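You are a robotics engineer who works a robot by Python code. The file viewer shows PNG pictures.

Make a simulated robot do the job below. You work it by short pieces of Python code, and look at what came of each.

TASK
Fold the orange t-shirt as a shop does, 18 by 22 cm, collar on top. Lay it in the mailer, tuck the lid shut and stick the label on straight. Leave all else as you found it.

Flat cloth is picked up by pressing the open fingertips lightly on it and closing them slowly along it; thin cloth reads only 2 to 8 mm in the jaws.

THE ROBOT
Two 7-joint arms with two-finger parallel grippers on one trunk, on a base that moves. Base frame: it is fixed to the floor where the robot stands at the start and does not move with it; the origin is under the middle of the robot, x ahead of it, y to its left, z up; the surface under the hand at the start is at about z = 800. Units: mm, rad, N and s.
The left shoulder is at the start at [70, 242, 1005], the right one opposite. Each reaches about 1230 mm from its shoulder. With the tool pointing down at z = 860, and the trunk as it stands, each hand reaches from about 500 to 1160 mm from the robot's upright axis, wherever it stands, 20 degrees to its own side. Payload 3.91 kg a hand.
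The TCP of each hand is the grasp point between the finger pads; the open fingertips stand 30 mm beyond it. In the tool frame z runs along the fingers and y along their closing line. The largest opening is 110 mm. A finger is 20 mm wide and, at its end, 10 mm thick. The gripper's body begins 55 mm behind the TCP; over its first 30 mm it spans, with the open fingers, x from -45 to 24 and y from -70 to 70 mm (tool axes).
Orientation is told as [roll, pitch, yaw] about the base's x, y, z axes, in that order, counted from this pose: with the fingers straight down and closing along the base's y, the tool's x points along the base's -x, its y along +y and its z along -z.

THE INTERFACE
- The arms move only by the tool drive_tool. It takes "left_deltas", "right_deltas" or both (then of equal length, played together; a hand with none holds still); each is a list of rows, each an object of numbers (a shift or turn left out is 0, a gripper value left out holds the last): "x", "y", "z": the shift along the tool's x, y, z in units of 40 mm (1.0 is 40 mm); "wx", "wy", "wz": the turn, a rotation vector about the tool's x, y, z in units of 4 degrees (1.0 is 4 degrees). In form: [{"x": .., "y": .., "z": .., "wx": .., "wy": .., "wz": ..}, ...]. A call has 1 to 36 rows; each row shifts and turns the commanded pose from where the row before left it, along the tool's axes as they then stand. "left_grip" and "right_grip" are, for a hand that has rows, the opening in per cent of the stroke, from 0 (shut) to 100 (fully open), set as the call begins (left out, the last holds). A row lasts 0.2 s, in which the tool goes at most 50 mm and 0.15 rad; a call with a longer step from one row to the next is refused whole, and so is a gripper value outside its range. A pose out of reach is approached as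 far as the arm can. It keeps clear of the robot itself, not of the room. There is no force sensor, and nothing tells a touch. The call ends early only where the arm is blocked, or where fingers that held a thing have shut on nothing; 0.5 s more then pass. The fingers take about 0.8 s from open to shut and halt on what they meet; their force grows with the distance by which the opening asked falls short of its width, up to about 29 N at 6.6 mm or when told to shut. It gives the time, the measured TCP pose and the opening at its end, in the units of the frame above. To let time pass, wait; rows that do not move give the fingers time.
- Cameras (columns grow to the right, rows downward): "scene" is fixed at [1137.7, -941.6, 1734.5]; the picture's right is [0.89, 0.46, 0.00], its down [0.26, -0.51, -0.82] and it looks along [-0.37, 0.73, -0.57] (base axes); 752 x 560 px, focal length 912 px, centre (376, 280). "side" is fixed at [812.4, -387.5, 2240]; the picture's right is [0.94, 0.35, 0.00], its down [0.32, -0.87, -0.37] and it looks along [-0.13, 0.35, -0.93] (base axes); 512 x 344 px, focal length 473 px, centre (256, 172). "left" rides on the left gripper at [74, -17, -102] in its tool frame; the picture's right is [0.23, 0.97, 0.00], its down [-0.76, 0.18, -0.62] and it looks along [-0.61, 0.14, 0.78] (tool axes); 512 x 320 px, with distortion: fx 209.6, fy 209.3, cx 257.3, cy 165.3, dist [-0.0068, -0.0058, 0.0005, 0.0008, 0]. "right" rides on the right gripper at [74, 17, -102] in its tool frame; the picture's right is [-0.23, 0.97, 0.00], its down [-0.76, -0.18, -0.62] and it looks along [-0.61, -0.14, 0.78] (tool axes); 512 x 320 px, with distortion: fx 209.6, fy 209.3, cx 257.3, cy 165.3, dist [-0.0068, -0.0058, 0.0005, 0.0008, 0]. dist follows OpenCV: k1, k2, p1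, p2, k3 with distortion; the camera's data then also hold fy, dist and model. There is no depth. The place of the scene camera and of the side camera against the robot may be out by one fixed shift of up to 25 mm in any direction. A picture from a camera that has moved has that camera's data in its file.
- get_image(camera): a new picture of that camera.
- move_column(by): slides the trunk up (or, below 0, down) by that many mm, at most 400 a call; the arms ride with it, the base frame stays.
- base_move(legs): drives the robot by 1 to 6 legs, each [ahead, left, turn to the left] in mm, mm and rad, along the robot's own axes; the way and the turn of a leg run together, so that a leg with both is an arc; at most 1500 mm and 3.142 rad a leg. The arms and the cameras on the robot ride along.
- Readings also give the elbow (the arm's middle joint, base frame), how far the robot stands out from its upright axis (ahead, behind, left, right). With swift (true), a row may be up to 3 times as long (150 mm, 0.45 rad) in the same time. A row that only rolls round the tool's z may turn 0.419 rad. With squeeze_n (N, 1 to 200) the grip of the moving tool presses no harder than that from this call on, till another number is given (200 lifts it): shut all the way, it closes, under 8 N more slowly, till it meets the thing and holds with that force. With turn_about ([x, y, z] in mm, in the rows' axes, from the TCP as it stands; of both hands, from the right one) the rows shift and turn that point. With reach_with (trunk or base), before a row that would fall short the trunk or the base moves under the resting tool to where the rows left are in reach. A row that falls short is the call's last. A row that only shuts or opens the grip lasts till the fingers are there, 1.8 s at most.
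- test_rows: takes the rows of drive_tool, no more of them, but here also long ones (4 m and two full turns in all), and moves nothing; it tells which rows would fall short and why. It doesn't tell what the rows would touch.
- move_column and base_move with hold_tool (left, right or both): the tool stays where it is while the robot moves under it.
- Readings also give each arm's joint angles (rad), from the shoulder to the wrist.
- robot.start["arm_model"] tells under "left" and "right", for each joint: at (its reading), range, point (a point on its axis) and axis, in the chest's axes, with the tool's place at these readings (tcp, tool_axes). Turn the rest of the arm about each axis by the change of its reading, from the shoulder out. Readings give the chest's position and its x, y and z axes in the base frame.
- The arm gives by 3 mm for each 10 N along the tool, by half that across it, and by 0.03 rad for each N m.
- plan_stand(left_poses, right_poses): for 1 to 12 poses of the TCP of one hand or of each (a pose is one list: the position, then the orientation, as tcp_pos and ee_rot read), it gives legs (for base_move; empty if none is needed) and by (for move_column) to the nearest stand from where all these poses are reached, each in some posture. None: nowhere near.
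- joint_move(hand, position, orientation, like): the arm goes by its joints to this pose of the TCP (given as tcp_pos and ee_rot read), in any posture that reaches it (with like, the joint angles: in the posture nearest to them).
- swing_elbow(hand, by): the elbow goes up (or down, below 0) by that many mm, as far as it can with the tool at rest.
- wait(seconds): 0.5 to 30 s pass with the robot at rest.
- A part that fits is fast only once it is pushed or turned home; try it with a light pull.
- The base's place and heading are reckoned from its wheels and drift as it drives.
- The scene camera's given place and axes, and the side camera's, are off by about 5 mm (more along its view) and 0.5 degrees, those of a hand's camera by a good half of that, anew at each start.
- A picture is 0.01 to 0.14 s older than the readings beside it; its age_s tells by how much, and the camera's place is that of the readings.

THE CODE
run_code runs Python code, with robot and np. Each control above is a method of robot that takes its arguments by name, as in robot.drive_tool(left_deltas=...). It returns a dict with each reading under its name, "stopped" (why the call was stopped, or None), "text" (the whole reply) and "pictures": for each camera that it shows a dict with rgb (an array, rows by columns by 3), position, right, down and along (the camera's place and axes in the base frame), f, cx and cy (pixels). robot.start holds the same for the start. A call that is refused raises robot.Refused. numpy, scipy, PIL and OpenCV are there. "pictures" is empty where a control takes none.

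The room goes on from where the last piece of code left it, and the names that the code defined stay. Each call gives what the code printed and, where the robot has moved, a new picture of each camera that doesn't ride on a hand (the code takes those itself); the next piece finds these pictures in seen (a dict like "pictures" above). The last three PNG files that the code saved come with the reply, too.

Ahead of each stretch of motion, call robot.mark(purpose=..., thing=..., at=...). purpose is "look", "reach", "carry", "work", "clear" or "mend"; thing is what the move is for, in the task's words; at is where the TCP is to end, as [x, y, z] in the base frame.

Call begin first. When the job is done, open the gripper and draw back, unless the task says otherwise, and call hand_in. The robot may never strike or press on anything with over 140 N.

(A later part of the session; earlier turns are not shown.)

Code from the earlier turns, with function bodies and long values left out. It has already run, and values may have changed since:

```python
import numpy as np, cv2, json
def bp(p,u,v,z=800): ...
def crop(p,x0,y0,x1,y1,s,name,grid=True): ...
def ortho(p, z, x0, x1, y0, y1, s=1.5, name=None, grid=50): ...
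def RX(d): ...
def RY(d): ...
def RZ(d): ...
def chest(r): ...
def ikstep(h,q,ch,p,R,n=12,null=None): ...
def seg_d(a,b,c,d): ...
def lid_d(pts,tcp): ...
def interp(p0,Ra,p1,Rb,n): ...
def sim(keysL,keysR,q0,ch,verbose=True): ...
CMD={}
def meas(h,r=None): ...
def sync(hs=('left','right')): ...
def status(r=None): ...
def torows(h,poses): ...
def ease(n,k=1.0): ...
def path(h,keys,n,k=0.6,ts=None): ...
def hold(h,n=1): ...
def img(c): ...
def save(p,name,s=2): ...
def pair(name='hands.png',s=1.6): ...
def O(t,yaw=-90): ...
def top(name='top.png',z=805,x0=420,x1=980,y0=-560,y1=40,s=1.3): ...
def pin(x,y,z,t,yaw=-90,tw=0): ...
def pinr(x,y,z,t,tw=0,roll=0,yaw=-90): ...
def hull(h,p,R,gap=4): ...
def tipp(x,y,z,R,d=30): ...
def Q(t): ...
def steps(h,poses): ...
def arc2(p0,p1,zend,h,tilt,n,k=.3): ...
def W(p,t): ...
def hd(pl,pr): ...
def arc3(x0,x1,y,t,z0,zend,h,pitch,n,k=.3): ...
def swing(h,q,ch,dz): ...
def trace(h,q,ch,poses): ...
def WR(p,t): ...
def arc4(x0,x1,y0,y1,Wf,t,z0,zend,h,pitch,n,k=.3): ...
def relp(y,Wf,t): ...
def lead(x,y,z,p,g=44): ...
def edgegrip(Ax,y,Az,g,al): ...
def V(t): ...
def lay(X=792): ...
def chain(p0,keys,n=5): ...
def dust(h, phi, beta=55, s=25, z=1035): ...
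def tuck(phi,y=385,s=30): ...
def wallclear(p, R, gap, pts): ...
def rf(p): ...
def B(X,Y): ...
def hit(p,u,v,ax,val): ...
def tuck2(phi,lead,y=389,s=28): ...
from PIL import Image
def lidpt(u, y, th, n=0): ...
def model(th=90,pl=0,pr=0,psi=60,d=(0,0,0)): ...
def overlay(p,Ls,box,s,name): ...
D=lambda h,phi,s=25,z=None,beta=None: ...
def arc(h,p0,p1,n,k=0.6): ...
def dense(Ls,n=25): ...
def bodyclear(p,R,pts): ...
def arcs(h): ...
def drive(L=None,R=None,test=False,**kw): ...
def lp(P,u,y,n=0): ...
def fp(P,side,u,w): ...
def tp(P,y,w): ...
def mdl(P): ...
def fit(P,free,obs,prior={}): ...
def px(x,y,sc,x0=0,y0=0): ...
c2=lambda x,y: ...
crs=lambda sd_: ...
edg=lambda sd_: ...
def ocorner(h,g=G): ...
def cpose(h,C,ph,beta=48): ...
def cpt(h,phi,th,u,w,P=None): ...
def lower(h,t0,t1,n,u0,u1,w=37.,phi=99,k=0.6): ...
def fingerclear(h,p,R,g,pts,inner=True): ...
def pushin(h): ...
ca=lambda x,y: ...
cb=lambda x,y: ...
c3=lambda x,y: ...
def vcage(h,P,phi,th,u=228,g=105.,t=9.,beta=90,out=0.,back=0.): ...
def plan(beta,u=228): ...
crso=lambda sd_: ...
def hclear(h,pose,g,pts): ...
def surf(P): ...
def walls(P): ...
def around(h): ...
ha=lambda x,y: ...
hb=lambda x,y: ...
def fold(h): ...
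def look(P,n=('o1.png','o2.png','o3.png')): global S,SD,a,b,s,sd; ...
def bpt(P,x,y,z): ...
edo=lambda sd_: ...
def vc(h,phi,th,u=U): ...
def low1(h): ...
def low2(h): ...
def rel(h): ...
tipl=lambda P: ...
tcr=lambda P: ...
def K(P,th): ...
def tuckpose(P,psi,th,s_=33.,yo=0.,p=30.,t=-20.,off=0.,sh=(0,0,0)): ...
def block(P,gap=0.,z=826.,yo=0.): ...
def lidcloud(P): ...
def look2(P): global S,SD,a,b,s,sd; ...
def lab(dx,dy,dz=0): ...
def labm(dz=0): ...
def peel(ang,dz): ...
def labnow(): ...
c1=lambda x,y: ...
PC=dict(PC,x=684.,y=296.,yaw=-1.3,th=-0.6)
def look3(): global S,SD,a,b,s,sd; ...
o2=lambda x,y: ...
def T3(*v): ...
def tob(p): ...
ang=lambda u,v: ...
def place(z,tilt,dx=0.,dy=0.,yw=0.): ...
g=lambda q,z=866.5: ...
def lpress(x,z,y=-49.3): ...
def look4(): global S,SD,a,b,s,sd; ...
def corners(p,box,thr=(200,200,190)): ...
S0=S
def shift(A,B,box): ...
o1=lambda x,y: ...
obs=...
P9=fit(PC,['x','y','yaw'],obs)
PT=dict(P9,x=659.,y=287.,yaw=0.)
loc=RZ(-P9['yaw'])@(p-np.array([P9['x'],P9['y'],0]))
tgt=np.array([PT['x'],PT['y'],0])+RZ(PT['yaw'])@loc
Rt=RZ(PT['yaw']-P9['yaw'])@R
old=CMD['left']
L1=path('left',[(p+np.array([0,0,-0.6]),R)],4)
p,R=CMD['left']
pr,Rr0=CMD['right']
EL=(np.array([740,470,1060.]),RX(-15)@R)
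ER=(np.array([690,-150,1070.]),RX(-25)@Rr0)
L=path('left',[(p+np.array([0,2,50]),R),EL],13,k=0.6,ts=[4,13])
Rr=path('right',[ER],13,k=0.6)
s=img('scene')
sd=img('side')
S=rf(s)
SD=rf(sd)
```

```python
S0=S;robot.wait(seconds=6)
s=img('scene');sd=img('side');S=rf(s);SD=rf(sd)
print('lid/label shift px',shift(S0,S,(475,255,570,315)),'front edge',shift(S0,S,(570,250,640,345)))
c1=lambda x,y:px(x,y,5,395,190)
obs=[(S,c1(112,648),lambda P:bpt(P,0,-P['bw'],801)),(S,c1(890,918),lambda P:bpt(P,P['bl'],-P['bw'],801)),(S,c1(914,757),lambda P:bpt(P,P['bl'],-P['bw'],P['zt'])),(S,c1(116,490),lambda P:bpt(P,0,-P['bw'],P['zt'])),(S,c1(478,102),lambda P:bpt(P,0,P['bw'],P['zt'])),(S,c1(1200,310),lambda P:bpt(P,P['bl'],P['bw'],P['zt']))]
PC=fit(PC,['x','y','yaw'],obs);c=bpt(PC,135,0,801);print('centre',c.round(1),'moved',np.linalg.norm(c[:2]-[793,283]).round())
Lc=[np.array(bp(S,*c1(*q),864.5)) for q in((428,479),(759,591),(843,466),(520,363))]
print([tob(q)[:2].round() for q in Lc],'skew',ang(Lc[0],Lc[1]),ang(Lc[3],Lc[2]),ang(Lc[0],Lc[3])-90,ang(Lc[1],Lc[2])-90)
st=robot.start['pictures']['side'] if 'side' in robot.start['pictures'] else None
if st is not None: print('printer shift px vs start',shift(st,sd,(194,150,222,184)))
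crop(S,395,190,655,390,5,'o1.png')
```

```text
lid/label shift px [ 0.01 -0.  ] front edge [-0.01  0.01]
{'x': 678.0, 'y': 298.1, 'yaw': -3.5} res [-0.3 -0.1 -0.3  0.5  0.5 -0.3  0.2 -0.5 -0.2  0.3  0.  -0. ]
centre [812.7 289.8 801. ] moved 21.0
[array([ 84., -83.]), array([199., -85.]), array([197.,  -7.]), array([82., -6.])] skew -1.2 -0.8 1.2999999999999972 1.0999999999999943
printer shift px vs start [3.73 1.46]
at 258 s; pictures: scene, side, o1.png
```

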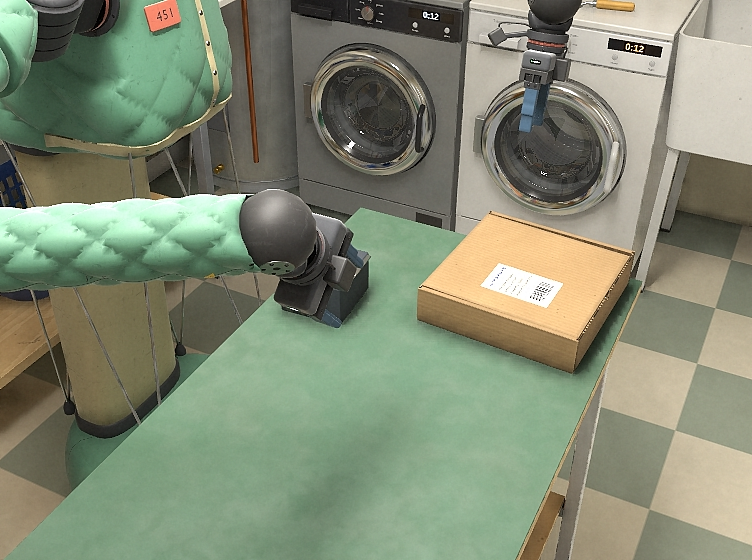

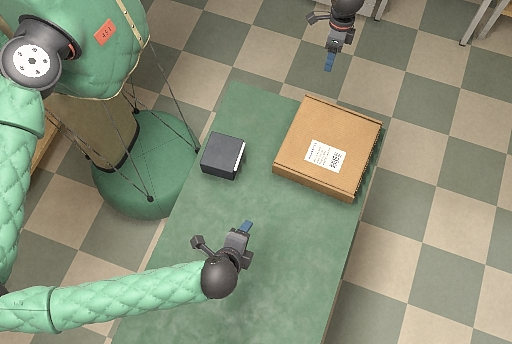

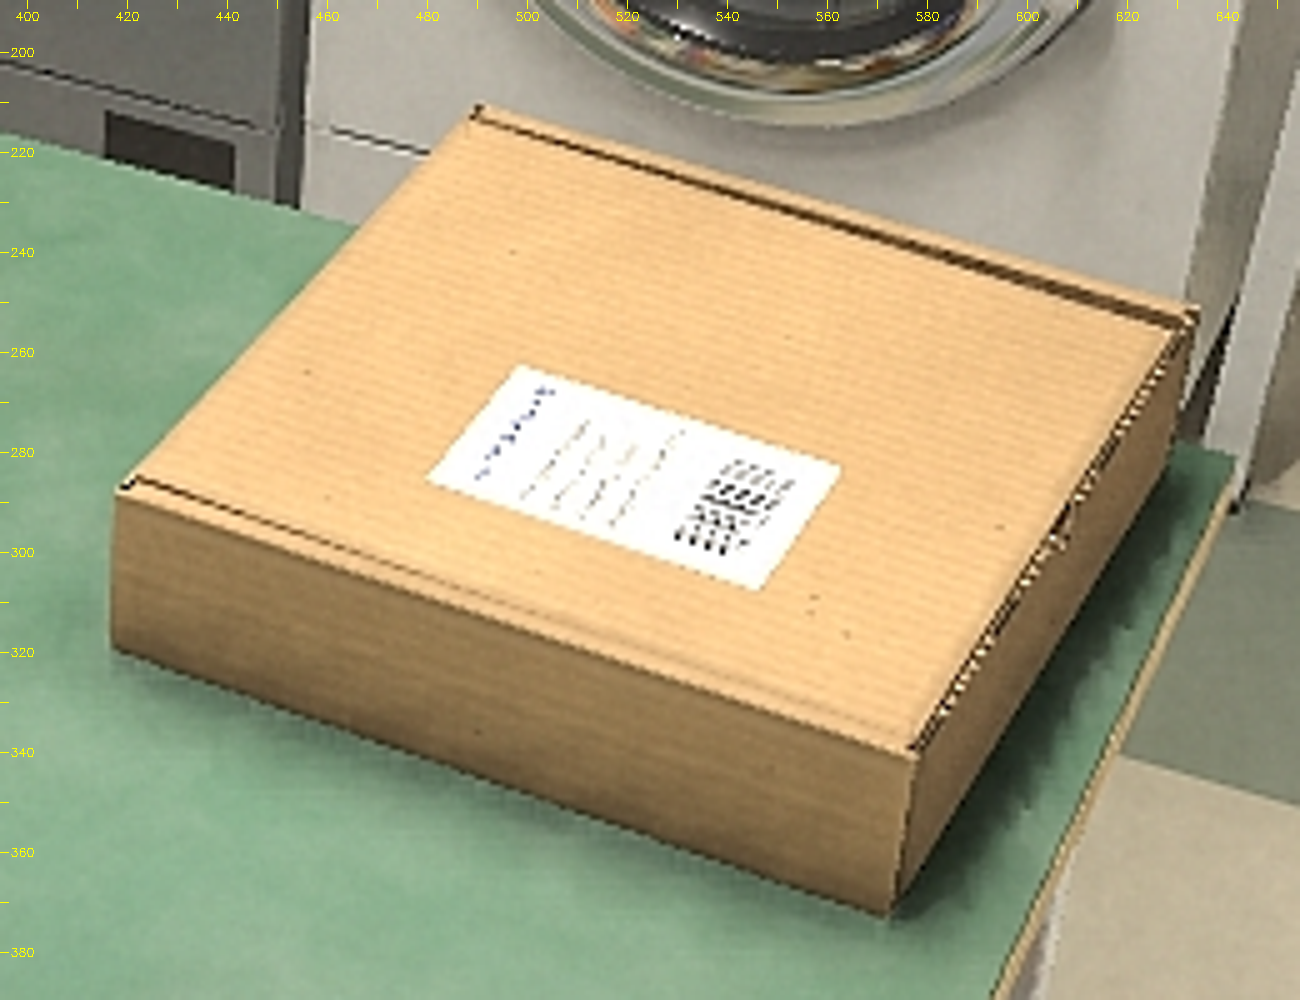

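```python
A_=st['rgb'][120:195,185:270];B_=sd['rgb'][120:195,185:270]
Image.fromarray(np.hstack([A_,B_])).resize((170*8,75*8),Image.BICUBIC).save('c1.png')
print('front-right part only',shift(st,sd,(203,168,240,186)))
```

```text
front-right part only [-0.08  0.03]
at 258 s; pictures: c1.png
```

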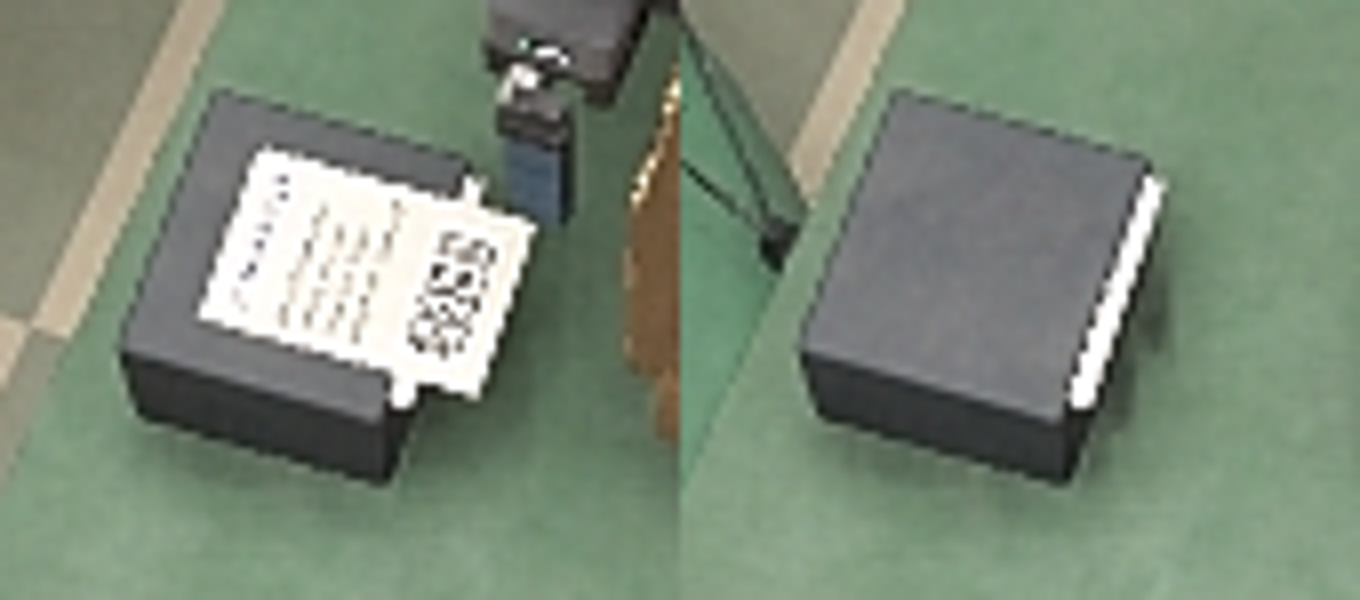

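Request:
hand_in()

```text
Handed in.
```

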